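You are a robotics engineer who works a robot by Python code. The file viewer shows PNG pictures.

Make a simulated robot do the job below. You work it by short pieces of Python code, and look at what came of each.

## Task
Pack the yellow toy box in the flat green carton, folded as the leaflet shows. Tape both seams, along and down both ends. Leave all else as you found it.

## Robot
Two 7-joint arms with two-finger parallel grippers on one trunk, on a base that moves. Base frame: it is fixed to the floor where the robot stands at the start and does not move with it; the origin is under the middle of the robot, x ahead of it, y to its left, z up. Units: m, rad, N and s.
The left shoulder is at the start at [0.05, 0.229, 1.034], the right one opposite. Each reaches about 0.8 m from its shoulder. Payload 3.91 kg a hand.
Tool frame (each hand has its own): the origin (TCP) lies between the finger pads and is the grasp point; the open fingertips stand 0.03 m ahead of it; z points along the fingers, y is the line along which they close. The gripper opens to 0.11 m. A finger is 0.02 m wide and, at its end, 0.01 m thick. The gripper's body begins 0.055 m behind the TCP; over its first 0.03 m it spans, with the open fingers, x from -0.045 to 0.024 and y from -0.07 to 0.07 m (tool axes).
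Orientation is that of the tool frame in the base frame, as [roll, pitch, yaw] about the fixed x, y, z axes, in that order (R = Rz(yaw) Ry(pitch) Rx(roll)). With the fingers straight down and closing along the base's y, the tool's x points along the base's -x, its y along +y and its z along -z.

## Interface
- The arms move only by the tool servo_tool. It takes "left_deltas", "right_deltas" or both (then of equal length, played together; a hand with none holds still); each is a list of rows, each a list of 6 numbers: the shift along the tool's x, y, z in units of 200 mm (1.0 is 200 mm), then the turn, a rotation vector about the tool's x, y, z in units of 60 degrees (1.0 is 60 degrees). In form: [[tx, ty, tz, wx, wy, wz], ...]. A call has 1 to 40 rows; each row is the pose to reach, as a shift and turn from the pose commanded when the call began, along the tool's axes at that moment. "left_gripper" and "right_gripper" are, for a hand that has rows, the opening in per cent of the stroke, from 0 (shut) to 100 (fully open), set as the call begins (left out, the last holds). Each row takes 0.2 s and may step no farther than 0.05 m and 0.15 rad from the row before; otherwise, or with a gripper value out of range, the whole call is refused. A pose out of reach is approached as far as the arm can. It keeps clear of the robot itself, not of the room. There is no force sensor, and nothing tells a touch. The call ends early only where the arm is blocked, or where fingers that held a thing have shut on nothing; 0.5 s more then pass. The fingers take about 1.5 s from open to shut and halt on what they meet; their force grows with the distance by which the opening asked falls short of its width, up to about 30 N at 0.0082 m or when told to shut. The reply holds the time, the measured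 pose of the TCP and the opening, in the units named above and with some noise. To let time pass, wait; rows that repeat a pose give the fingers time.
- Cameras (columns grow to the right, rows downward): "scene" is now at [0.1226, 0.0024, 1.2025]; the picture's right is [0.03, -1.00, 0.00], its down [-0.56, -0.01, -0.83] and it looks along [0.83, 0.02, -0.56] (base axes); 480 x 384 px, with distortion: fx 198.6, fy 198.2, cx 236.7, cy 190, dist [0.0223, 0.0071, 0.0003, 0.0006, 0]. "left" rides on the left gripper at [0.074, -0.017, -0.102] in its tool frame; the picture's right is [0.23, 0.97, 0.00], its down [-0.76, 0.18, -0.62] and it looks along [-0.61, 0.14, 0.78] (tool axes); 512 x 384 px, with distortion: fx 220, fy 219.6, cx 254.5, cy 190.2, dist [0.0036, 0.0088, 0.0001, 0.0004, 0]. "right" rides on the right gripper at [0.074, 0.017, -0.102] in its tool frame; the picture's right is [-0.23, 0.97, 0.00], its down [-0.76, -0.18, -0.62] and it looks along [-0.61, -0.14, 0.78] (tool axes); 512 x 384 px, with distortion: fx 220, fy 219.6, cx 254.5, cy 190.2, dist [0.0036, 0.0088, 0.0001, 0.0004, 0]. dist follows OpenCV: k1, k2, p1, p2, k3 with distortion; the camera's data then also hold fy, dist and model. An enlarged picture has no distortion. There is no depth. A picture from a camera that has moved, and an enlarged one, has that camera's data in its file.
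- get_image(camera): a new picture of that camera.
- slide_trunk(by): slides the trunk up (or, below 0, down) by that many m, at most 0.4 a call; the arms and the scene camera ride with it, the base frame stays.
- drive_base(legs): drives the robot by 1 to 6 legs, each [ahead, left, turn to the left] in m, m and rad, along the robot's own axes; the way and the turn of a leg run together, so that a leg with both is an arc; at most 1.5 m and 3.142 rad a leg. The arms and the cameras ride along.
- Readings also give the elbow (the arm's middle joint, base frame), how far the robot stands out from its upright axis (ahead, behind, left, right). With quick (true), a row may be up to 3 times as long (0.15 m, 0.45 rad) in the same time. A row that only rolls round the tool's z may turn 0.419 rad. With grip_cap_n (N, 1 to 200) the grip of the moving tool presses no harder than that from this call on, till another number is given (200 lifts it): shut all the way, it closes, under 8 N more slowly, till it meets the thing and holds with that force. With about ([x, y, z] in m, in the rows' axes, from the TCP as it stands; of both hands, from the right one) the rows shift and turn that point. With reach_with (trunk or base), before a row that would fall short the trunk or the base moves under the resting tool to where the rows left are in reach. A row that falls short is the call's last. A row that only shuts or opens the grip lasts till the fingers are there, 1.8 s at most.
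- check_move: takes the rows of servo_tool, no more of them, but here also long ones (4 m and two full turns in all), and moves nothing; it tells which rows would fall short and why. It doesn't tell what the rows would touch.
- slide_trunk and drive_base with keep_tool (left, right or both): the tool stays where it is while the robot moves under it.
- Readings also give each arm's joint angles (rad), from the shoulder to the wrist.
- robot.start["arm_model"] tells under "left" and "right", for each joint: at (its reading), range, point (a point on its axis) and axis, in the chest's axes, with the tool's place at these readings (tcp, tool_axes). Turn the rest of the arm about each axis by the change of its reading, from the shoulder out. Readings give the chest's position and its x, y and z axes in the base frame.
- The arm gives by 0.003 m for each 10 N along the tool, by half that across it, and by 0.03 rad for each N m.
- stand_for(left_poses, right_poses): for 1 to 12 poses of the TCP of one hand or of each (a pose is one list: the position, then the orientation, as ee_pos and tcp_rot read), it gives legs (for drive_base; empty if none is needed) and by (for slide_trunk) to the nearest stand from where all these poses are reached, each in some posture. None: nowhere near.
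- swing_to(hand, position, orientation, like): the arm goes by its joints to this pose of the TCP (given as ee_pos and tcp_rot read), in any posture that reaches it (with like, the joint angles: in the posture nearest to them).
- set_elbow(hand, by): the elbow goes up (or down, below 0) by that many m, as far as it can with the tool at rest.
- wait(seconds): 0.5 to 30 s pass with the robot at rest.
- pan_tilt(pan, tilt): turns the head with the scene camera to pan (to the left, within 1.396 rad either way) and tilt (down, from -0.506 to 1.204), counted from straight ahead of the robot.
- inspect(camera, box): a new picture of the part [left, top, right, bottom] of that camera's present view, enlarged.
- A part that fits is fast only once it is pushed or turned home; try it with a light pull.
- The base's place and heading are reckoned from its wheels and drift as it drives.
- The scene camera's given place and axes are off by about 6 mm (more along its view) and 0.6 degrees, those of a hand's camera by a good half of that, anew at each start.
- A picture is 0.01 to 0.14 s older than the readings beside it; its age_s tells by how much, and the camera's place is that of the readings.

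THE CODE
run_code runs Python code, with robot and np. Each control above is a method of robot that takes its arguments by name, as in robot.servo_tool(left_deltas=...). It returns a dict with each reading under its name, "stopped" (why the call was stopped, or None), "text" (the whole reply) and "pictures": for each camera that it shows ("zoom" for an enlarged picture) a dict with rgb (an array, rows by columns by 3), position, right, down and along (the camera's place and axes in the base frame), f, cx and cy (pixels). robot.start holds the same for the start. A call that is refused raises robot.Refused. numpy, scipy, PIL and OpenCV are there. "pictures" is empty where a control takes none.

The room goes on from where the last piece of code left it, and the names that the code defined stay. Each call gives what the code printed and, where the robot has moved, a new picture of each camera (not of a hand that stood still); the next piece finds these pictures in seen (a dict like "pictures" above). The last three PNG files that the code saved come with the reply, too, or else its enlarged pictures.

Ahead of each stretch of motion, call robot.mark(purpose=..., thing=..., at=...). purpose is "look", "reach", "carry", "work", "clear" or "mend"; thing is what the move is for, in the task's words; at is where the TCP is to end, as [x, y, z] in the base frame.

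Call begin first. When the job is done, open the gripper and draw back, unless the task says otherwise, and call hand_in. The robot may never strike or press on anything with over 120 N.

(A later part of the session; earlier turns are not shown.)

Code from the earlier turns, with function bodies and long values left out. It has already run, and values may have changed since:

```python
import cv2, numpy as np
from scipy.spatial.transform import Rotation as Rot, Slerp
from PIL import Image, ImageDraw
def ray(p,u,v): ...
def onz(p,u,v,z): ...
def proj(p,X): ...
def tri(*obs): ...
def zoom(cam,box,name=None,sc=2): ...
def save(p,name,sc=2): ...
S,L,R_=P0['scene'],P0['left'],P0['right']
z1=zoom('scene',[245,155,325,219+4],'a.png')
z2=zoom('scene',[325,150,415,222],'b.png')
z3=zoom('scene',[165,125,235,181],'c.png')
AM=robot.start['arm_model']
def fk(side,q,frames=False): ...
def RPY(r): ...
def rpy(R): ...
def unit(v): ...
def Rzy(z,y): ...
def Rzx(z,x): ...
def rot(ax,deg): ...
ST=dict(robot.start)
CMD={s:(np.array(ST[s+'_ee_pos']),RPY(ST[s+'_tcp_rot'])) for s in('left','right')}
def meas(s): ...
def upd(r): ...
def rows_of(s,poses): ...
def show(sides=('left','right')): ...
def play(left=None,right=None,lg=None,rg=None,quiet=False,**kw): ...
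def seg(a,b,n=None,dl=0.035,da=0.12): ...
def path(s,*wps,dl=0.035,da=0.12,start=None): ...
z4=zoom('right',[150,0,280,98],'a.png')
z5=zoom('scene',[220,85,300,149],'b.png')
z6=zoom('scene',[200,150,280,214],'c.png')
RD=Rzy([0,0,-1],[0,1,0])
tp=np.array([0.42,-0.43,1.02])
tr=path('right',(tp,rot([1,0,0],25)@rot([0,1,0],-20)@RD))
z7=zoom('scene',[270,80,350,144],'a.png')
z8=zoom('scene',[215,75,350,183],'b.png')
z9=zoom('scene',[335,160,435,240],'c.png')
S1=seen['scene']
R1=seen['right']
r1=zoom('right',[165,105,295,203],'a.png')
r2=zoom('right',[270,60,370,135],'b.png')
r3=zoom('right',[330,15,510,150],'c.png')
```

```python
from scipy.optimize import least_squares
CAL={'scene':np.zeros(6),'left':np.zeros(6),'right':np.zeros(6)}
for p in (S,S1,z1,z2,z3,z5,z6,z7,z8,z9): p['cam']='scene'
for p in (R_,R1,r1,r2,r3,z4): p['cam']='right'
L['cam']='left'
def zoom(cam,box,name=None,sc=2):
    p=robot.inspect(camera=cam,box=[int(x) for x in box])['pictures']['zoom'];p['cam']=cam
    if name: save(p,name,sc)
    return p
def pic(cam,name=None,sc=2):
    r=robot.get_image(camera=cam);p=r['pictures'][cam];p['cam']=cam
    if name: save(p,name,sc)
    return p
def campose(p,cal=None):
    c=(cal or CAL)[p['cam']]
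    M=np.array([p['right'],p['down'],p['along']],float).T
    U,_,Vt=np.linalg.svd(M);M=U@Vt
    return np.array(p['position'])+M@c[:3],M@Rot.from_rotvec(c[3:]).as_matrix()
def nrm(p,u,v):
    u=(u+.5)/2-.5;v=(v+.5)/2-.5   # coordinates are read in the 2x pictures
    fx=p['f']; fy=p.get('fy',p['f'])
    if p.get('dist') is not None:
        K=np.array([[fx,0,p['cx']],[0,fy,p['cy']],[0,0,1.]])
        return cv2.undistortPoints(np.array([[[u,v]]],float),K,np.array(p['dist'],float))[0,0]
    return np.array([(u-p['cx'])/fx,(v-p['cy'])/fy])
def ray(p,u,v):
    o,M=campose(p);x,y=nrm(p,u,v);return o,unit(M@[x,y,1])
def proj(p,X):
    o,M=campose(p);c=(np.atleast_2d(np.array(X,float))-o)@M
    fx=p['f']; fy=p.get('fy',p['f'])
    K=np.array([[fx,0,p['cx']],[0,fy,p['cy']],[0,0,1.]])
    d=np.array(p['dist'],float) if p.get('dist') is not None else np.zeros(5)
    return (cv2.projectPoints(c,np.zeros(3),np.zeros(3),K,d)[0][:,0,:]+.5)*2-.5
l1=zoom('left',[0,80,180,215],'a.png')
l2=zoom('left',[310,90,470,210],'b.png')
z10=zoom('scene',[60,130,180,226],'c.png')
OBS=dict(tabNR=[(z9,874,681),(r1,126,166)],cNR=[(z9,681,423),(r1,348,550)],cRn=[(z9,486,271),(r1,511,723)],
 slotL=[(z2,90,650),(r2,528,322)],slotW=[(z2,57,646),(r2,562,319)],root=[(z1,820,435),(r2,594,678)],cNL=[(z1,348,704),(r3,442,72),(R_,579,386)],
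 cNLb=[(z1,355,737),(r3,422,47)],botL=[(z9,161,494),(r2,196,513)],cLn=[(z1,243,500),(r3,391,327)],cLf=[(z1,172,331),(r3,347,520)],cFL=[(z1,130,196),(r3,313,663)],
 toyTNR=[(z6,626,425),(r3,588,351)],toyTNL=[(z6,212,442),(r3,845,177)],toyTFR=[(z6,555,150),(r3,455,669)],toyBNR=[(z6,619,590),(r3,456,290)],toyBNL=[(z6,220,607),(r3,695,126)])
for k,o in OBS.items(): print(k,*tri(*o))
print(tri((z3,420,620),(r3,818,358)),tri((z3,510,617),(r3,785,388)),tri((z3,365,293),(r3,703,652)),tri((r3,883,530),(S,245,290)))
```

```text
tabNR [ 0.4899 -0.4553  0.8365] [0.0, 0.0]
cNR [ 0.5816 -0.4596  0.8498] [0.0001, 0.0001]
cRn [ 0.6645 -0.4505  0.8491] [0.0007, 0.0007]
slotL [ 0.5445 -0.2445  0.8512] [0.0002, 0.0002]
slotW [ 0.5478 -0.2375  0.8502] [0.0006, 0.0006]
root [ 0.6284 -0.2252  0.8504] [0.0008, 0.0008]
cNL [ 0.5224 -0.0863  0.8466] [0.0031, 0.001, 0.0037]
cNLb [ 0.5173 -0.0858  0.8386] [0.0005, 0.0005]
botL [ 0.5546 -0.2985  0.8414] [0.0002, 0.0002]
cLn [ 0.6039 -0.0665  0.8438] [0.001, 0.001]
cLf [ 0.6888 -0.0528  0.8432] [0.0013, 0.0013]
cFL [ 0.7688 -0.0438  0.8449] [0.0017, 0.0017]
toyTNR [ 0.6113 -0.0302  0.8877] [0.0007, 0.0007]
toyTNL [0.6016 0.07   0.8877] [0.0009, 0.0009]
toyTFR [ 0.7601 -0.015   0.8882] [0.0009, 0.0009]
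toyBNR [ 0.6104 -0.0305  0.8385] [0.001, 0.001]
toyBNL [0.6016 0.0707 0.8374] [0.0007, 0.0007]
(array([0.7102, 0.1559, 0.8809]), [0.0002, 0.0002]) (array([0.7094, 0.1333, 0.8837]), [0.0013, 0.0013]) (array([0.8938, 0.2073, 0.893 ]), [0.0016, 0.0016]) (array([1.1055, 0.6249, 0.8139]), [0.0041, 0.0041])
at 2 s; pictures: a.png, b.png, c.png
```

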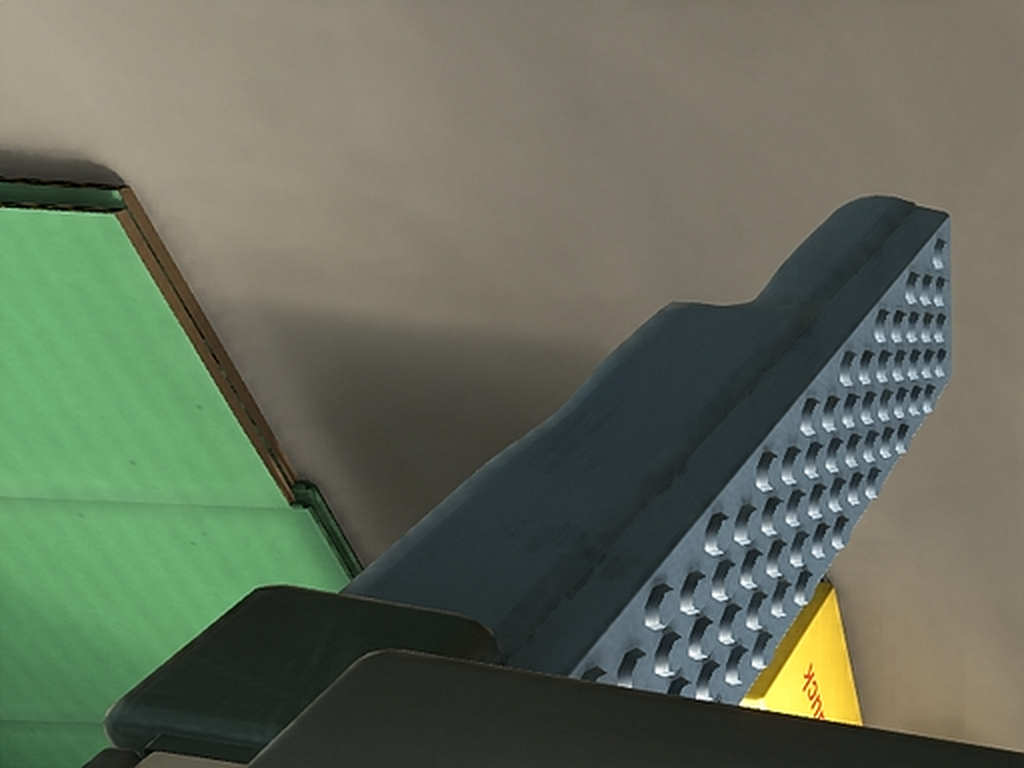

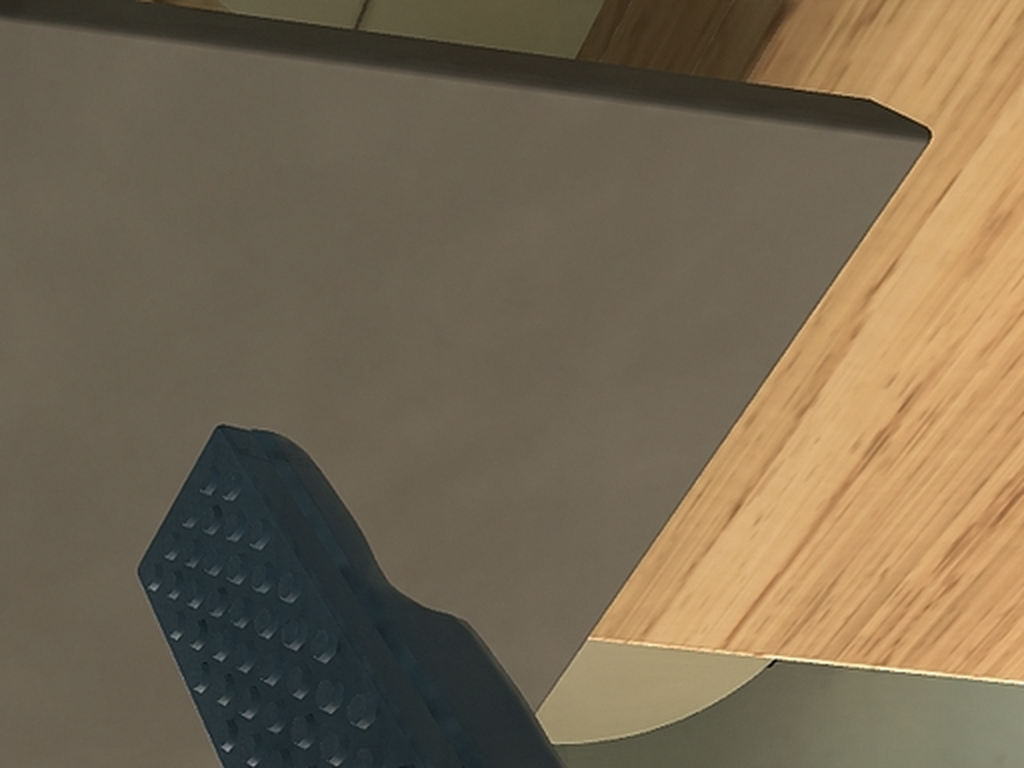

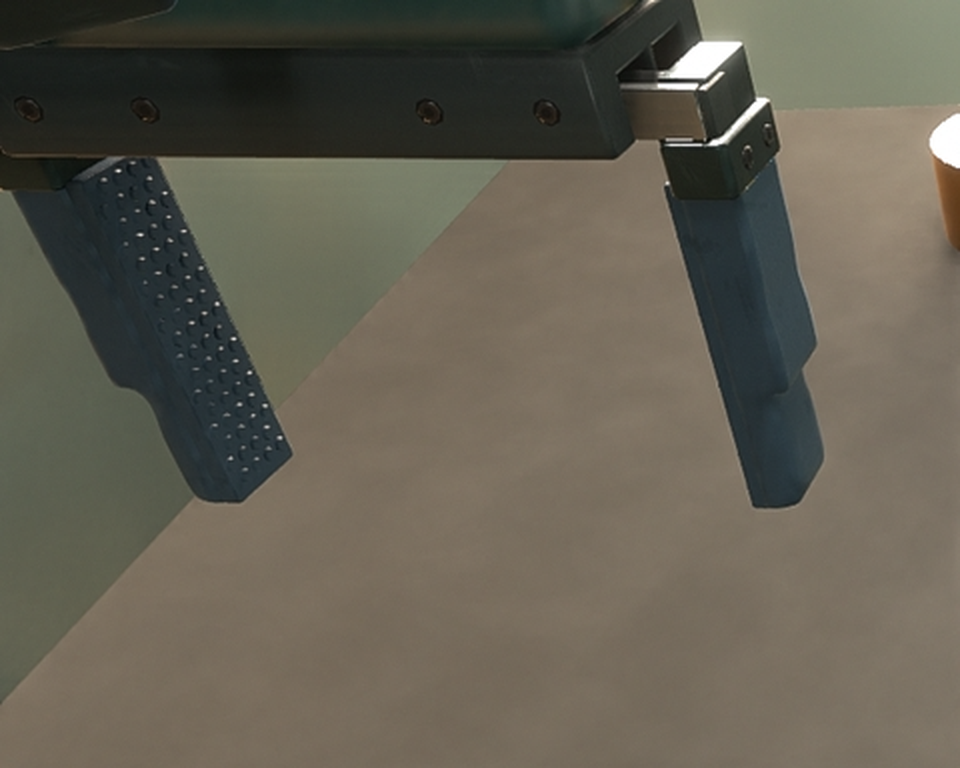

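```python
z11=zoom('scene',[0,230,80,294],'a.png')
TL0=(np.array(robot.start['left_ee_pos']),RPY(robot.start['left_tcp_rot']));TR0=(np.array(robot.start['right_ee_pos']),RPY(robot.start['right_tcp_rot']));TR1=meas('right')
FING=[(z10,TL0,.11,1,1,243,501),(z10,TL0,.11,-1,1,292,454),(z10,TL0,.11,1,-1,752,506),(l2,TL0,.11,1,1,221,425),(l2,TL0,.11,-1,1,138,571),(l1,TL0,.11,1,-1,949,215),(l1,TL0,.11,-1,-1,951,381),
 (z2,TR0,.11,1,-1,507,701),(z2,TR0,.11,-1,-1,424,603),(z1,TR0,.11,1,1,456,673),(r1,TR1,.11,1,-1,19,438),(r1,TR1,.11,-1,-1,115,612),(r2,TR1,.11,1,1,705,651)]
OBS['cNL']=[(z1,348,704),(r3,442,72),(l1,117,212)]
OBS['cLn'].append((l1,306,508))
OBS['tabNL']=[(S,31,526),(l2,931,137)]
def ba(OBS,FING,ontab):
    names=list(OBS);x0=np.concatenate([np.zeros(18),[.01,0,.03,.836]]+[tri(*OBS[k])[0] for k in names])
    def res(x):
        cal={'scene':x[:6],'left':x[6:12],'right':x[12:18]};w,e,zt,ztab=x[18:22];r=[]
        r+=list(x[:6]/[.005,.005,.008,.008,.008,.008])+list(x[6:18]/([.003,.003,.004,.005,.005,.005]*2))+[(w-.01)/.002,e/.001,(zt-.03)/.002]
        def rp(p,X,u,v,s):
            o,M=campose(p,cal);c=(X-o)@M;return list((c[:2]/c[2]-nrm(p,u,v))/s)
        for i,k in enumerate(names):
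            X=x[22+3*i:25+3*i]
            for p,u,v in OBS[k]: r+=rp(p,X,u,v,.0015+.6/p['f'])
            if k in ontab: r.append((X[2]-ztab)/.0007)
        for p,T,op,sx,sy,u,v in FING: r+=rp(p,T[0]+T[1]@[sx*w,sy*(op/2+e),zt],u,v,.003 if p['cam']=='scene' else .005)
        return np.array(r)
    s=least_squares(res,x0,loss='soft_l1');x=s.x
    print('rms',np.sqrt(np.mean(s.fun**2)),'max',np.abs(s.fun).max());print(x[:18].reshape(3,6),x[18:22])
    return {'scene':x[:6],'left':x[6:12],'right':x[12:18]},{k:x[22+3*i:25+3*i] for i,k in enumerate(names)},x[18:22]
cal,PT,ex=ba(OBS,FING,['tabNR','tabNL','toyBNR','toyBNL'])
for k,v in PT.items(): print(k,v)
print(robot.inspect(camera='left',box=[0,0,100,100]).keys())
```

```text
rms 0.37532731087743276 max 1.5187863004530286
[[ 0.0014 -0.0026  0.0095 -0.0011  0.0071  0.0037]
 [-0.0031  0.0033  0.0061 -0.0031 -0.0018 -0.0063]
 [ 0.0021 -0.0015  0.006   0.0022 -0.0002  0.0018]] [0.0095 0.0007 0.0293 0.8405]
tabNR [ 0.4888 -0.4514  0.8405]
cNR [ 0.5778 -0.4556  0.8534]
cRn [ 0.6584 -0.4467  0.8529]
slotL [ 0.544  -0.2452  0.8532]
slotW [ 0.5474 -0.2384  0.8524]
root [ 0.6261 -0.2265  0.8528]
cNL [ 0.5229 -0.0871  0.8471]
cNLb [ 0.5181 -0.0889  0.8408]
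botL [ 0.5533 -0.2983  0.8436]
cLn [ 0.6023 -0.0709  0.8465]
cLf [ 0.6855 -0.0576  0.846 ]
cFL [ 0.7632 -0.0494  0.8479]
toyTNR [ 0.6102 -0.0349  0.8892]
toyTNL [0.6008 0.0634 0.8895]
toyTFR [ 0.755  -0.021   0.8901]
toyBNR [ 0.6095 -0.035   0.8407]
toyBNL [0.6006 0.0639 0.8405]
tabNL [0.3873 0.4566 0.8405]
dict_keys(['stopped', 'text', '3.88 times; it has an f, cx and cy of its own', 'pictures'])
at 2 s; pictures: a.png
```

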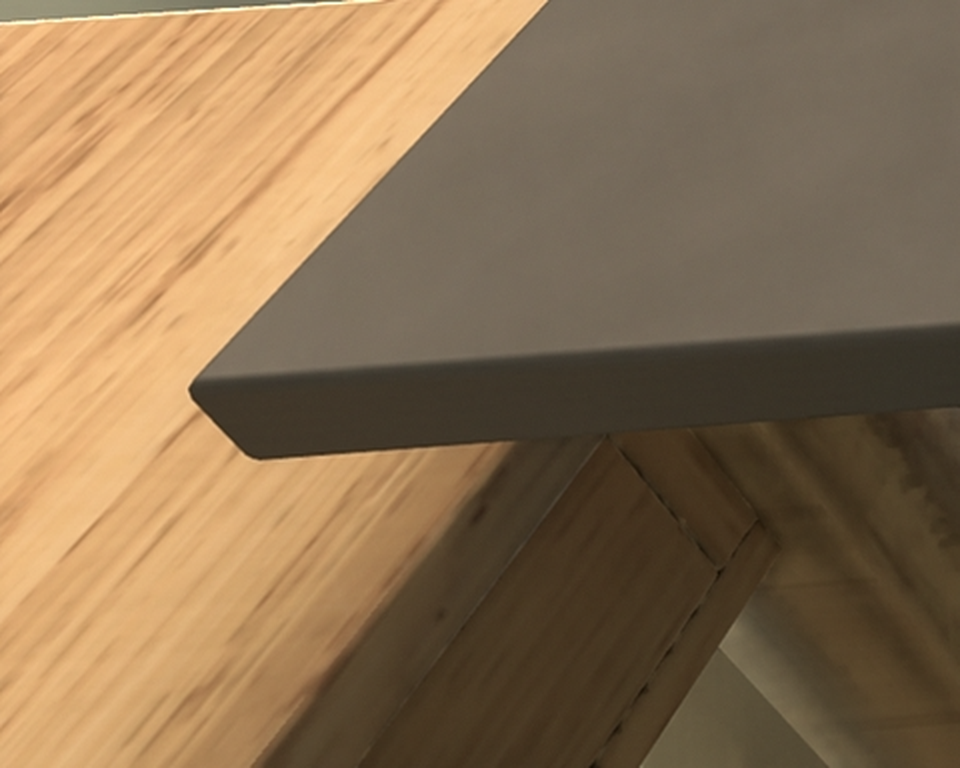

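```python
OBS['tabNL']=[(z11,189,386),(l2,931,137)]
cal,PT,ex=ba(OBS,FING,['tabNR','tabNL','toyBNR','toyBNL']);CAL.update(cal);ZT=0.840
O=PT['tabNR'].copy();O[2]=ZT;V=unit((PT['tabNL']-PT['tabNR'])*[1,1,0]);Z=np.array([0,0,1.]);U=np.cross(V,Z);RT=np.column_stack([U,V,Z])
def toT(X): return RT.T@(np.array(X)-O)
def T(u,v,w): return O+RT@[u,v,w]
print(np.degrees(np.arctan2(U[1],U[0])))
for k,v in PT.items(): print(k,toT(v))
for o in ([(z3,420,620),(r3,818,358)],[(z3,510,617),(r3,785,388)],[(z3,365,293),(r3,703,652)]): X,e=tri(*o);print(toT(X),e)
for n,(u,v,w) in dict(rollL=(178,313,.053),rollR=(553,290,.053),rollN=(350,374,.053),rollF=(385,232,.053),rollNb=(360,526,.003),rollerC=(562,163,.053),rollerL=(525,164,.053),rollerR=(599,162,.053),rollerRb=(610,310,.003),
  blade1=(482,180,.053),blade2=(515,188,.053),hNL=(420,620,.042),hNR=(510,617,.042),hFL=(427,408,.042),hFR=(500,407,.042),hb=(470,733,.012),plL=(331,570,.003),plR=(531,560,.003),pl3=(563,372,.003),pl4=(588,325,.003)).items(): print(n,toT(onz(z3,u,v,ZT+w)))
print('leaf',toT(onz(z1,65,152,ZT)),toT(onz(z2,118,152,ZT)),toT(onz(z3,817,338,ZT)),toT(onz(z3,400,245,ZT)))
print('leaf top',tri((z8,55,76),(R1,928,382)))
for uu in (.36,.40,.44):
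    o,d=ray(z8,55,76);t=(uu-toT(o)[0])/(RT.T@d)[0];o2,d2=ray(z8,840,65);t2=(uu-toT(o2)[0])/(RT.T@d2)[0];print(toT(o+t*d),toT(o2+t2*d2))
z12=zoom('scene',[185,130,225,162],'a.png')
r4=zoom('right',[410,90,490,150],'b.png')
```

```text
rms 0.37730026472524986 max 1.4278266580229484
[[ 0.0012 -0.0027  0.0094 -0.0009  0.0077  0.0039]
 [-0.0032  0.0035  0.0056 -0.0022 -0.0006 -0.0069]
 [ 0.0021 -0.0014  0.0057  0.0017 -0.0008  0.0019]] [0.0096 0.0007 0.0292 0.8405]
6.408582649255522
tabNR [0.     0.     0.0005]
cNR [ 0.088  -0.0142  0.0135]
cRn [ 0.1691 -0.0144  0.013 ]
slotL [0.078  0.1988 0.0133]
slotW [0.0821 0.2052 0.0125]
root [0.1616 0.2081 0.0129]
cNL [0.0748 0.3583 0.0071]
cNLb [0.0698 0.357  0.0009]
botL [0.0813 0.145  0.0037]
cLn [0.1556 0.3655 0.0064]
cLf [0.2397 0.3694 0.006 ]
cFL [0.3179 0.3688 0.008 ]
toyTNR [0.1674 0.4004 0.0493]
toyTNL [0.1691 0.4992 0.0495]
toyTFR [0.313  0.3979 0.0502]
toyBNR [0.1667 0.4004 0.0007]
toyBNL [0.1689 0.4997 0.0005]
tabNL [0.     0.9145 0.0004]
[0.2834 0.5699 0.0433] [0.001, 0.001]
[0.2803 0.548  0.046 ] [0.0002, 0.0002]
[0.4659 0.598  0.0555] [0.0004, 0.0004]
rollL [0.4609 0.6513 0.053 ]
rollR [0.4686 0.5437 0.053 ]
rollN [0.4123 0.5975 0.053 ]
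rollF [0.5209 0.5972 0.053 ]
rollNb [0.4194 0.6017 0.003 ]
rollerC [0.5787 0.5447 0.053 ]
rollerL [0.5788 0.5567 0.053 ]
rollerR [0.5785 0.5326 0.053 ]
rollerRb [0.575  0.5327 0.003 ]
blade1 [0.5648 0.5699 0.053 ]
blade2 [0.5564 0.5589 0.053 ]
hNL [0.2879 0.5703 0.042 ]
hNR [0.2875 0.5487 0.042 ]
hFL [0.4123 0.5777 0.042 ]
hFR [0.4111 0.5574 0.042 ]
hb [0.284  0.5612 0.012 ]
plL [0.3925 0.6073 0.003 ]
plR [0.3934 0.5516 0.003 ]
pl3 [0.5245 0.5469 0.003 ]
pl4 [0.5627 0.5398 0.003 ]
leaf [0.3626 0.3833 0.    ] [0.3647 0.0387 0.    ] [ 0.5518  0.4639 -0.    ] [ 0.65    0.6092 -0.    ]
leaf top (array([0.9124, 0.0664, 1.0722]), [0.0344, 0.0344])
[0.36   0.4694 0.2808] [0.36   0.1283 0.2817]
[0.4    0.4682 0.2761] [0.4    0.1065 0.277 ]
[0.44   0.4669 0.2714] [0.44   0.0847 0.2724]
at 2 s; pictures: a.png, b.png
```

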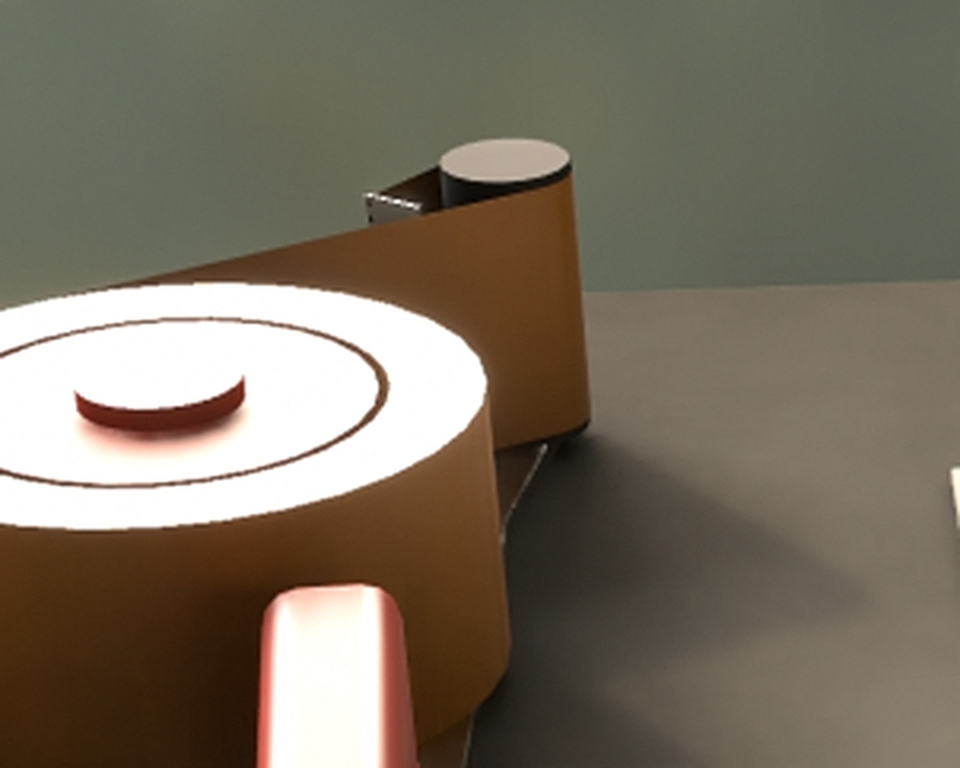

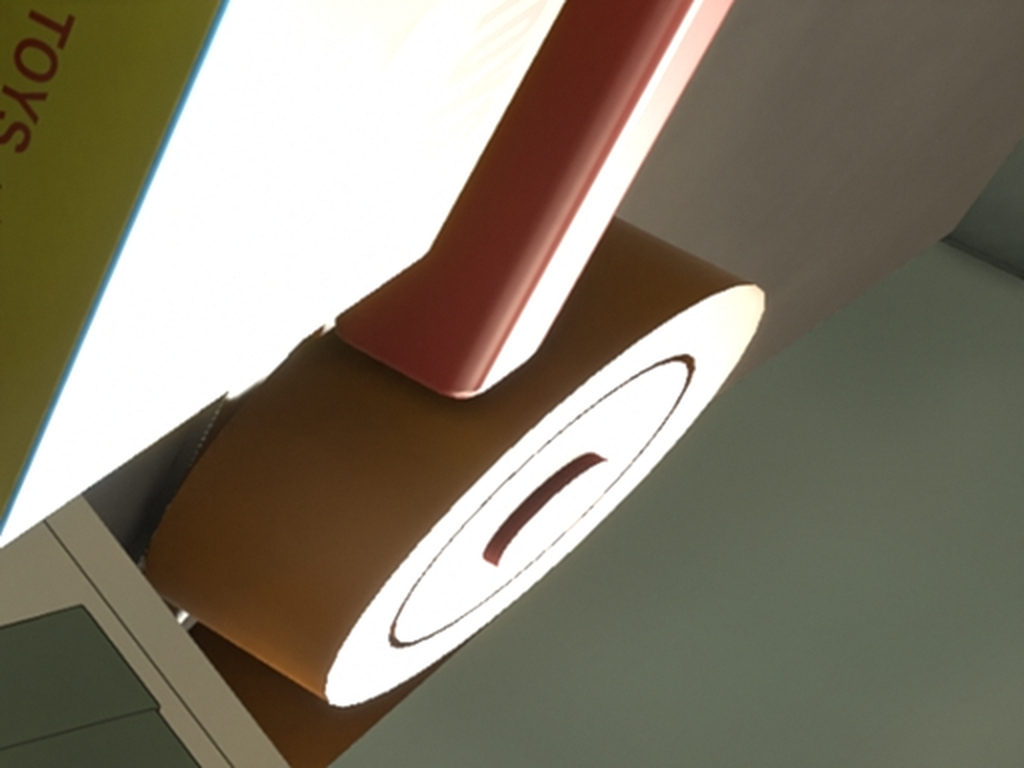

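```python
QL=np.array(AM['left']['range'])
def Ry_(a): c,s=np.cos(a),np.sin(a);return np.array([[c,0,s],[0,1,0],[-s,0,c]])
MIR=np.diag([1.,-1,1])
PSI=np.radians(np.arange(-30,151,3.))
def ik_all(side,p,R,chest):
    """all postures for a TCP pose; chest=(pos,R). psi=0: elbow under the shoulder-wrist line, 90: outward. gives q[branch,psi,7], elbows"""
    pc=chest[1].T@(p-chest[0]);Rc=chest[1].T@R
    if side=='right': pc=MIR@pc;Rc=MIR@Rc@MIR
    w=pc-0.19*Rc[:,2]-[.05,.229,0];d=np.linalg.norm(w)
    l1,l2=np.hypot(.31,.02),np.hypot(.30,.02)
    c=(d*d-l1*l1-l2*l2)/(2*l1*l2)
    if abs(c)>0.995: return None
    q4=np.arccos(c)+np.arctan(.02/.31)+np.arctan(.02/.30)
    e0=np.array([.02,0,-.31]);w0=e0+Ry_(-q4)@[-.02,0,-.30]
    n0=unit(w0);b0=unit(e0-n0*(e0@n0));F0=np.column_stack([n0,b0,np.cross(n0,b0)])
    n=w/d;dn=unit(np.cross([0,1,0],n));ou=np.cross(n,dn)
    b=np.cos(PSI)[:,None]*dn+np.sin(PSI)[:,None]*ou
    F=np.stack([np.tile(n,(len(PSI),1)),b,np.cross(n,b)],2);R3=F@F0.T
    e=Rot.from_matrix(R3).as_euler('YXZ');q=np.zeros((2,len(PSI),7))
    a=np.stack([-e[:,0],e[:,1],e[:,2]],1);wr=lambda x:(x+np.pi)%(2*np.pi)-np.pi
    a2=np.stack([wr(a[:,0]+np.pi),wr(np.pi-a[:,1]),wr(a[:,2]+np.pi)],1)
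    mg=lambda a:np.minimum(a-QL[:3,0],QL[:3,1]-a).min(1)
    a=np.where(((mg(a)<0)&(mg(a2)>0))[:,None],a2,a)
    Rw=(R3@Ry_(-q4)).transpose(0,2,1)@Rc@np.diag([-1.,1,-1])
    g=Rot.from_matrix(Rw).as_euler('ZYZ')
    q[:,:,:3]=a;q[:,:,3]=q4
    q[0,:,4:]=np.stack([g[:,0],-g[:,1],g[:,2]],1);q[1,:,4:]=np.stack([wr(g[:,0]+np.pi),g[:,1],wr(g[:,2]+np.pi)],1)
    el=R3@e0+[.05,.229,0]
    if side=='right': el=el@MIR
    return q,el@chest[1].T+chest[0]
def margin(q): return np.minimum(q-QL[:,0],QL[:,1]-q).min(-1)
def chest_now(): return np.array(ST['chest position']),np.array(ST['chest axes']).T
def report(side,p,R,chest,tag='',psis=(15,45,75,105)):
    r=ik_all(side,p,R,chest)
    if r is None: print(tag,side,'OUT OF REACH');return
    q,el=r;m=margin(q)
    for b in(0,1):
        print(tag,side,'br',b,''.join('#' if x>.25 else '+' if x>.05 else '.' for x in m[b]),' | '.join(str(np.round(q[b,int((s+30)/3),3:],1)) for s in psis))
import warnings;warnings.filterwarnings('ignore')
for s in('left','right'):
    q,el=ik_all(s,*meas(s),chest_now());d=np.abs(q-np.array(ST[s+'_joint angles'])).max(-1);i=np.unravel_index(d.argmin(),d.shape);print(s,i[0],np.degrees(PSI[i[1]]),q[i],d.min())
ch=(T(-.33,.21,1.19-ZT),RT)
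report('left',T(.2,.385,.03),Rzx(-Z,V),ch,'stop')
report('right',T(.21,-.035,.01),Rzx(-Z,-V),ch,'push0')
report('right',T(.21,.07,.16),rot(U,-30)@Rzx(-Z,-V),ch,'push1')
for s,v in(('left',.32),('right',.10)):
    for sg in(1,-1):
        report(s,T(.10,v,.11),Rzx(U,sg*Z),ch,'flap cam%+d'%sg)
        report(s,T(.15,v,.20),Rzx(U-Z,sg*(U+Z)),ch,'  mid cam%+d'%sg)
        report(s,T(.17,v,.23),Rzx(-Z,sg*U),ch,'   up cam%+d'%sg)
```

```text
left 0 75.0 [ 1.7618  0.7694 -1.2031  1.7847  1.8343 -2.0219  1.1027] 0.018918466031758507
right 1 87.0 [ 1.487   1.4953 -1.0032  1.6787 -1.1877  1.6043 -2.787 ] 0.24778549247368642
stop left br 0 ..++..............++++++++++#########################+++++... [ 1.4  0.2 -2.  -1.3] | [ 1.4  0.8 -1.8 -1. ] | [ 1.4  1.2 -1.5 -0.8] | [ 1.4  1.6 -1.2 -0.7]
stop left br 1 ..++..............++++++++++#########################+++++... [ 1.4 -2.9  2.   1.8] | [ 1.4 -2.4  1.8  2.2] | [ 1.4 -2.   1.5  2.3] | [ 1.4 -1.6  1.2  2.4]
push0 right br 0 +++++++++++++++++++++++++###########################++++..... [ 1.3  0.3 -1.9 -1.4] | [ 1.3  0.8 -1.7 -1.1] | [ 1.3  1.2 -1.5 -1. ] | [ 1.3  1.6 -1.2 -0.9]
push0 right br 1 ++++.............++++++++###########################++++..... [ 1.3 -2.9  1.9  1.7] | [ 1.3 -2.4  1.7  2. ] | [ 1.3 -1.9  1.5  2.2] | [ 1.3 -1.5  1.2  2.2]
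push1 right br 0 .........................................+++++++########++++. [ 1.2 -0.3 -2.3 -1.4] | [ 1.2  0.4 -2.3 -1. ] | [ 1.2  1.  -2.1 -0.7] | [ 1.2  1.4 -1.8 -0.6]
push1 right br 1 .........................................+++++++########++++. [1.2 2.8 2.3 1.7] | [ 1.2 -2.8  2.3  2.1] | [ 1.2 -2.2  2.1  2.4] | [ 1.2 -1.7  1.8  2.5]
flap cam+1 left br 0 .......++++#####################################++++++++..... [ 2.1 -1.1 -0.5 -2.2] | [ 2.1 -1.1 -0.9 -1.9] | [ 2.1 -1.  -1.3 -1.6] | [ 2.1 -0.8 -1.7 -1.3]
flap cam+1 left br 1 .......++++#####################################++++++++..... [2.1 2.  0.5 1. ] | [2.1 2.  0.9 1.3] | [2.1 2.1 1.3 1.5] | [2.1 2.4 1.7 1.8]
  mid cam+1 left br 0 ...........+++++++++++++++++++++######################++++++. [ 2.2 -0.1 -1.9 -2.7] | [ 2.2  0.3 -1.9 -2.2] | [ 2.2  0.6 -1.7 -1.8] | [ 2.2  0.8 -1.4 -1.5]
  mid cam+1 left br 1 .......+++................++++++######################++++++. [2.2 3.  1.9 0.4] | [ 2.2 -2.8  1.9  0.9] | [ 2.2 -2.5  1.7  1.3] | [ 2.2 -2.3  1.4  1.7]
   up cam+1 left br 0 ................................++++++################+++++.. [ 1.5  0.5 -2.4 -2.6] | [ 1.5  1.1 -2.2 -2.2] | [ 1.5  1.5 -1.8 -2.1] | [ 1.5  1.9 -1.5 -2.1]
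   up cam+1 left br 1 ................................++++++################+++++.. [ 1.5 -2.7  2.4  0.6] | [ 1.5 -2.   2.2  0.9] | [ 1.5 -1.6  1.8  1. ] | [ 1.5 -1.2  1.5  1. ]
flap cam-1 left br 0 .......++++#####################################++++++++..... [ 2.1 -1.1 -0.5  1. ] | [ 2.1 -1.1 -0.9  1.3] | [ 2.1 -1.  -1.3  1.5] | [ 2.1 -0.8 -1.7  1.8]
flap cam-1 left br 1 .......++++#####################################++++++++..... [ 2.1  2.   0.5 -2.2] | [ 2.1  2.   0.9 -1.9] | [ 2.1  2.1  1.3 -1.6] | [ 2.1  2.4  1.7 -1.3]
  mid cam-1 left br 0 .......+++++++++++++++++++++++++######################++++++. [ 2.2 -0.1 -1.9  0.4] | [ 2.2  0.3 -1.9  0.9] | [ 2.2  0.6 -1.7  1.3] | [ 2.2  0.8 -1.4  1.7]
  mid cam-1 left br 1 ..........................++++++######################++++++. [ 2.2  3.   1.9 -2.7] | [ 2.2 -2.8  1.9 -2.2] | [ 2.2 -2.5  1.7 -1.8] | [ 2.2 -2.3  1.4 -1.5]
   up cam-1 left br 0 ................................++++++################+++++.. [ 1.5  0.5 -2.4  0.6] | [ 1.5  1.1 -2.2  0.9] | [ 1.5  1.5 -1.8  1. ] | [ 1.5  1.9 -1.5  1. ]
   up cam-1 left br 1 ................................++++++################+++++.. [ 1.5 -2.7  2.4 -2.6] | [ 1.5 -2.   2.2 -2.2] | [ 1.5 -1.6  1.8 -2.1] | [ 1.5 -1.2  1.5 -2.1]
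flap cam+1 right br 0 .......++++#####################################++++++++..... [ 2.1 -1.1 -0.5 -2.2] | [ 2.1 -1.1 -0.9 -1.9] | [ 2.1 -1.  -1.3 -1.6] | [ 2.1 -0.8 -1.7 -1.3]
flap cam+1 right br 1 .......++++#####################################++++++++..... [2.1 2.  0.5 1. ] | [2.1 2.  0.9 1.3] | [2.1 2.1 1.3 1.5] | [2.1 2.4 1.7 1.8]
  mid cam+1 right br 0 ...........+++++++++++++++++++++######################++++++. [ 2.2 -0.1 -1.9 -2.7] | [ 2.2  0.3 -1.9 -2.2] | [ 2.2  0.6 -1.7 -1.8] | [ 2.2  0.8 -1.4 -1.5]
  mid cam+1 right br 1 .......+++................++++++######################++++++. [2.2 3.  1.9 0.4] | [ 2.2 -2.8  1.9  0.9] | [ 2.2 -2.5  1.7  1.3] | [ 2.2 -2.3  1.4  1.7]
   up cam+1 right br 0 ................................++++++################+++++.. [ 1.5  0.5 -2.4 -2.6] | [ 1.5  1.1 -2.2 -2.2] | [ 1.5  1.5 -1.8 -2.1] | [ 1.5  1.9 -1.5 -2.1]
   up cam+1 right br 1 ................................++++++################+++++.. [ 1.5 -2.7  2.4  0.6] | [ 1.5 -2.   2.2  0.9] | [ 1.5 -1.6  1.8  1. ] | [ 1.5 -1.2  1.5  1. ]
flap cam-1 right br 0 .......++++#####################################++++++++..... [ 2.1 -1.1 -0.5  1. ] | [ 2.1 -1.1 -0.9  1.3] | [ 2.1 -1.  -1.3  1.5] | [ 2.1 -0.8 -1.7  1.8]
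flap cam-1 right br 1 .......++++#####################################++++++++..... [ 2.1  2.   0.5 -2.2] | [ 2.1  2.   0.9 -1.9] | [ 2.1  2.1  1.3 -1.6] | [ 2.1  2.4  1.7 -1.3]
  mid cam-1 right br 0 .......+++++++++++++++++++++++++######################++++++. [ 2.2 -0.1 -1.9  0.4] | [ 2.2  0.3 -1.9  0.9] | [ 2.2  0.6 -1.7  1.3] | [ 2.2  0.8 -1.4  1.7]
  mid cam-1 right br 1 ..........................++++++######################++++++. [ 2.2  3.   1.9 -2.7] | [ 2.2 -2.8  1.9 -2.2] | [ 2.2 -2.5  1.7 -1.8] | [ 2.2 -2.3  1.4 -1.5]
   up cam-1 right br 0 ................................++++++################+++++.. [ 1.5  0.5 -2.4  0.6] | [ 1.5  1.1 -2.2  0.9] | [ 1.5  1.5 -1.8  1. ] | [ 1.5  1.9 -1.5  1. ]
   up cam-1 right br 1 ................................++++++################+++++.. [ 1.5 -2.7  2.4 -2.6] | [ 1.5 -2.   2.2 -2.2] | [ 1.5 -1.6  1.8 -2.1] | [ 1.5 -1.2  1.5 -2.1]
at 2 s; pictures: none, as the robot has not moved
```

```python
import itertools
def boxpts(lo,hi): return np.array(list(itertools.product(*zip(lo,hi))),float)
BE=[(i,j) for i in range(8) for j in range(i+1,8) if bin(i^j).count('1')==1]
def cyl(r,z0,z1,n=12): return np.array([[r*np.cos(a),r*np.sin(a),z] for z in(z0,z1) for a in np.arange(n)*2*np.pi/n])
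def hand_parts(side,op):
    s=1 if side=='left' else -1;h=op/2;P={}
    for n,g in(('f+',1),('f-',-1)):
        P[n+'tip']=boxpts([-.01,g*h,.009],[.01,g*(h+.0105),.03]);P[n]=boxpts([-.01,g*h,-.042],[.01,g*(h+.015),.009]);P[n+'mount']=boxpts([-.012,g*h,-.072],[.012,g*(h+.015),-.042])
    P['rail']=boxpts([-.024,-.056,-.075],[.024,.056,-.055])
    P['house']=boxpts([-.045,-.056,-.105],[.024,.056,-.075])
    P['neck']=cyl(.038,-.165,-.105);P['wrist']=cyl(.045,-.235,-.165)
    M=np.array([[s*.23,.97,0],[-.76,s*.18,-.62],[-.61,s*.14,.78]]).T
    P['cam']=boxpts([-.022,-.022,-.025],[.022,.022,.002])@M.T+[.074,-s*.017,-.102]
    return P
def hand_world(side,pose,op): return {k:v@pose[1].T+pose[0] for k,v in hand_parts(side,op).items()}
def overlay(p,parts,name,pts=None,col=(255,0,0)):
    im=Image.fromarray(p['rgb']);im=im.resize((im.width*2,im.height*2),Image.LANCZOS);d=ImageDraw.Draw(im)
    o,M=campose(p)
    for k,v in parts.items():
        n=len(v);E=BE if n==8 else [(i,(i+1)%n) for i in range(n)] if n<8 else [(i+h,(i+1)%(n//2)+h) for i in range(n//2) for h in(0,n//2)]
        for i,j in E:
            X=np.linspace(v[i],v[j],8);c=(X-o)@M;X=X[(c[:,2]>.01)&(np.hypot(c[:,0],c[:,1])<2*c[:,2])]
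            if len(X)>1: d.line([tuple(x) for x in proj(p,X)],fill=col)
    if pts is not None:
        for x in proj(p,pts): d.ellipse([x[0]-3,x[1]-3,x[0]+3,x[1]+3],outline=(255,255,0))
    im.save(name)
z13=zoom('scene',[10,40,210,200])
overlay(z13,hand_world('left',TL0,.11),'a.png')
overlay(S,hand_world('right',TR0,.11),'b.png')
```

```text
at 2 s; pictures: a.png, b.png
```

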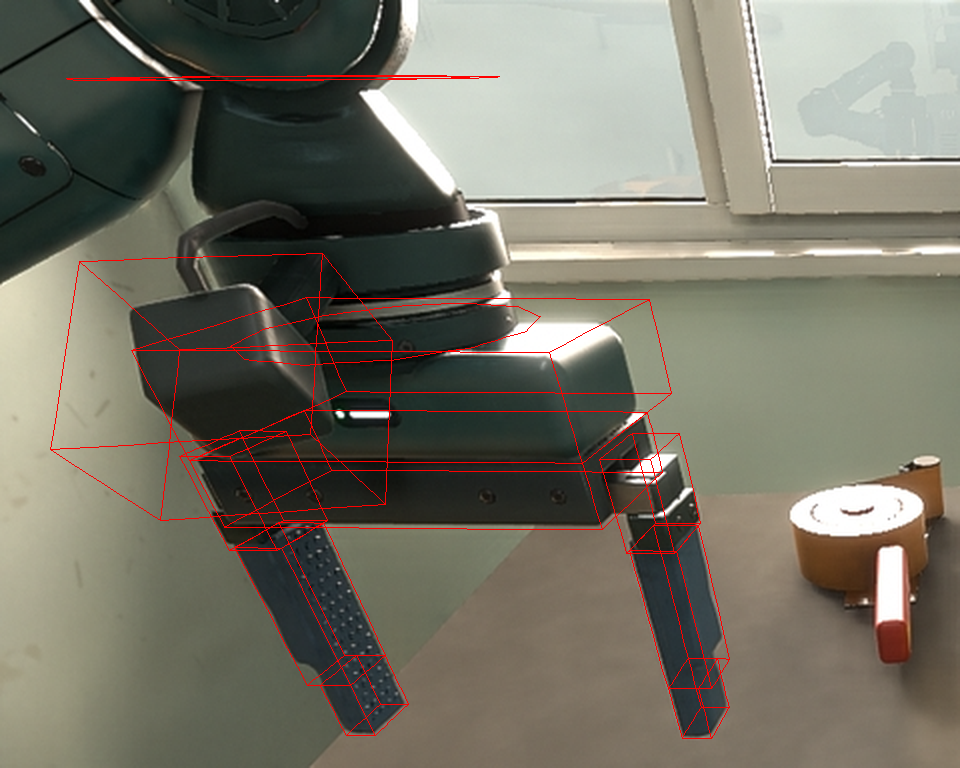

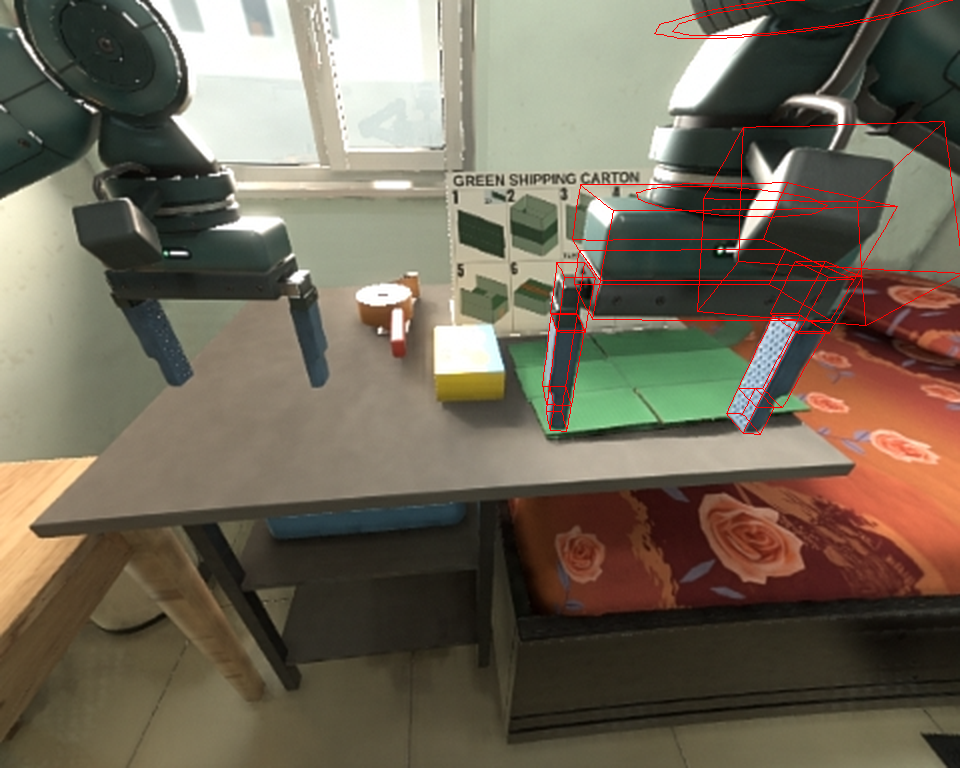

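```python
print('mat',onz(R_,192,236,0),onz(R_,30,0,0))
b0=np.array(ST['robot x, y, heading']);tg=T(-.33,.21,0);phi=np.arctan2(U[1],U[0])-b0[2]
D=rot(Z,-np.degrees(b0[2]+phi/2))@np.array([tg[0]-b0[0],tg[1]-b0[1],0])
robot.mark(purpose='reach',thing='flat green carton',at=T(.21,-.035,.01).tolist())
r=robot.slide_trunk(by=0.13);upd(r);print(r['stopped'])
r=robot.drive_base(legs=[[float(D[0]),float(D[1]),float(phi)]]);upd(r);print(r['text'])
r=robot.pan_tilt(pan=0.0,tilt=0.75);upd(r)
for s in CMD: CMD[s]=meas(s)
S2=pic('scene');overlay(S2,{},'a.png',np.array(list(PT.values())))
```

```text
mat [ 0.4859 -1.0068  0.    ] [ 0.0192 -0.992   0.    ]
None
time: 7.9
left_ee_pos: [0.5257, -0.0167, 1.1605]
left_tcp_rot: [3.141, 0.0, -3.017]
left_opening: 0.1104
left_joint angles: [1.78, 0.777, -1.227, 1.785, 1.843, -2.009, 1.096]
left_elbow: [0.3585, 0.1948, 1.2166]
right_ee_pos: [0.6042, -0.6413, 1.1474]
right_tcp_rot: [2.685, 0.313, 3.118]
right_opening: 0.11
right_joint angles: [1.784, 1.503, -1.318, 1.679, -1.171, 1.583, -2.793]
right_elbow: [0.2907, -0.7923, 1.1771]
trunk travel left (down, up): [-0.383, 0.12]
robot x, y, heading: [0.1348, -0.266, 0.125]
stands out: [0.464, 0.295, 0.502, 0.589]
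chest position: [0.135, -0.2695, 1.1636]
chest axes: [[0.9924, 0.1233, 0.0003], [-0.1233, 0.9924, -0.0001], [-0.0003, 0.0001, 1.0]]
head pan, tilt: [0.026, 0.597]
at 9 s; pictures: scene, right, left, a.png
```

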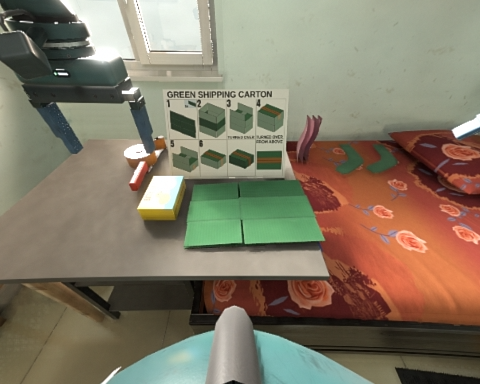

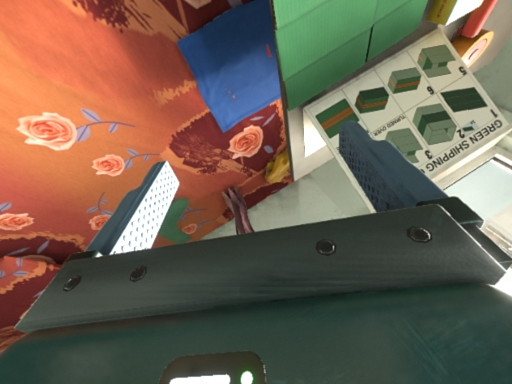

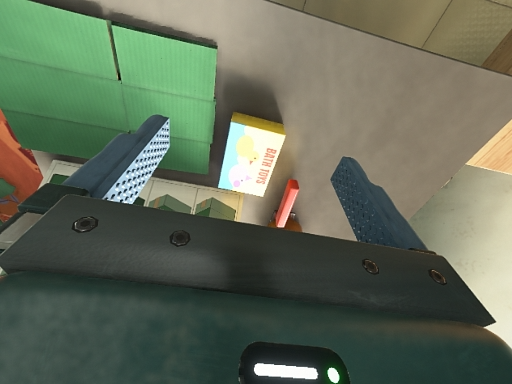

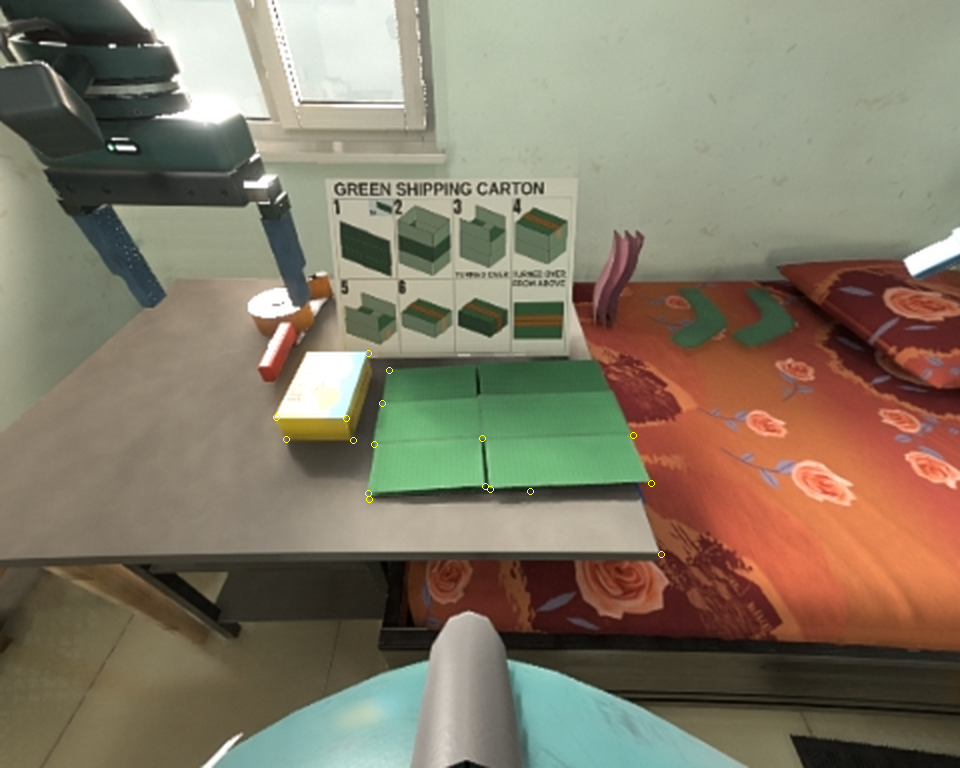

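```python
a1=zoom('scene',[125,165,245,261],'a.png')
a2=zoom('scene',[215,172,355,284],'b.png')
a3=zoom('left',[90,15,350,210],'c.png')
for nm,p in(('a1',a1),('a2',a2),('a3',a3)):
    print(nm,{k:tuple(np.round(proj(p,v)[0]).astype(int).tolist()) for k,v in PT.items()})
```

```text
a1 {'tabNR': (1631, 892), 'cNR': (1597, 610), 'cRn': (1526, 420), 'slotL': (957, 635), 'slotW': (937, 625), 'root': (925, 434), 'cNL': (471, 652), 'cNLb': (476, 676), 'botL': (1117, 642), 'cLn': (495, 457), 'cLf': (524, 291), 'cFL': (555, 160), 'toyTNR': (382, 355), 'toyTNL': (104, 350), 'toyTFR': (469, 92), 'toyBNR': (410, 442), 'toyBNL': (147, 437), 'tabNL': (-1444, 882)}
a2 {'tabNR': (788, 718), 'cNR': (759, 476), 'cRn': (698, 312), 'slotL': (209, 497), 'slotW': (191, 489), 'root': (181, 325), 'cNL': (-209, 512), 'cNLb': (-205, 533), 'botL': (346, 504), 'cLn': (-188, 344), 'cLf': (-164, 202), 'cFL': (-137, 89), 'toyTNR': (-285, 256), 'toyTNL': (-524, 252), 'toyTFR': (-210, 31), 'toyBNR': (-262, 332), 'toyBNL': (-488, 327), 'tabNL': (-1856, 710)}
a3 {'tabNR': (-676, -515), 'cNR': (-596, -137), 'cRn': (-468, 135), 'slotL': (66, 19), 'slotW': (88, 38), 'root': (122, 264), 'cNL': (499, 131), 'cNLb': (499, 114), 'botL': (-73, -15), 'cLn': (490, 338), 'cLf': (476, 502), 'cFL': (458, 625), 'toyTNR': (552, 416), 'toyTNL': (766, 472), 'toyTFR': (499, 673), 'toyBNR': (561, 376), 'toyBNL': (758, 430), 'tabNL': (1759, 296)}
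at 9 s; pictures: a.png, b.png, c.png
```

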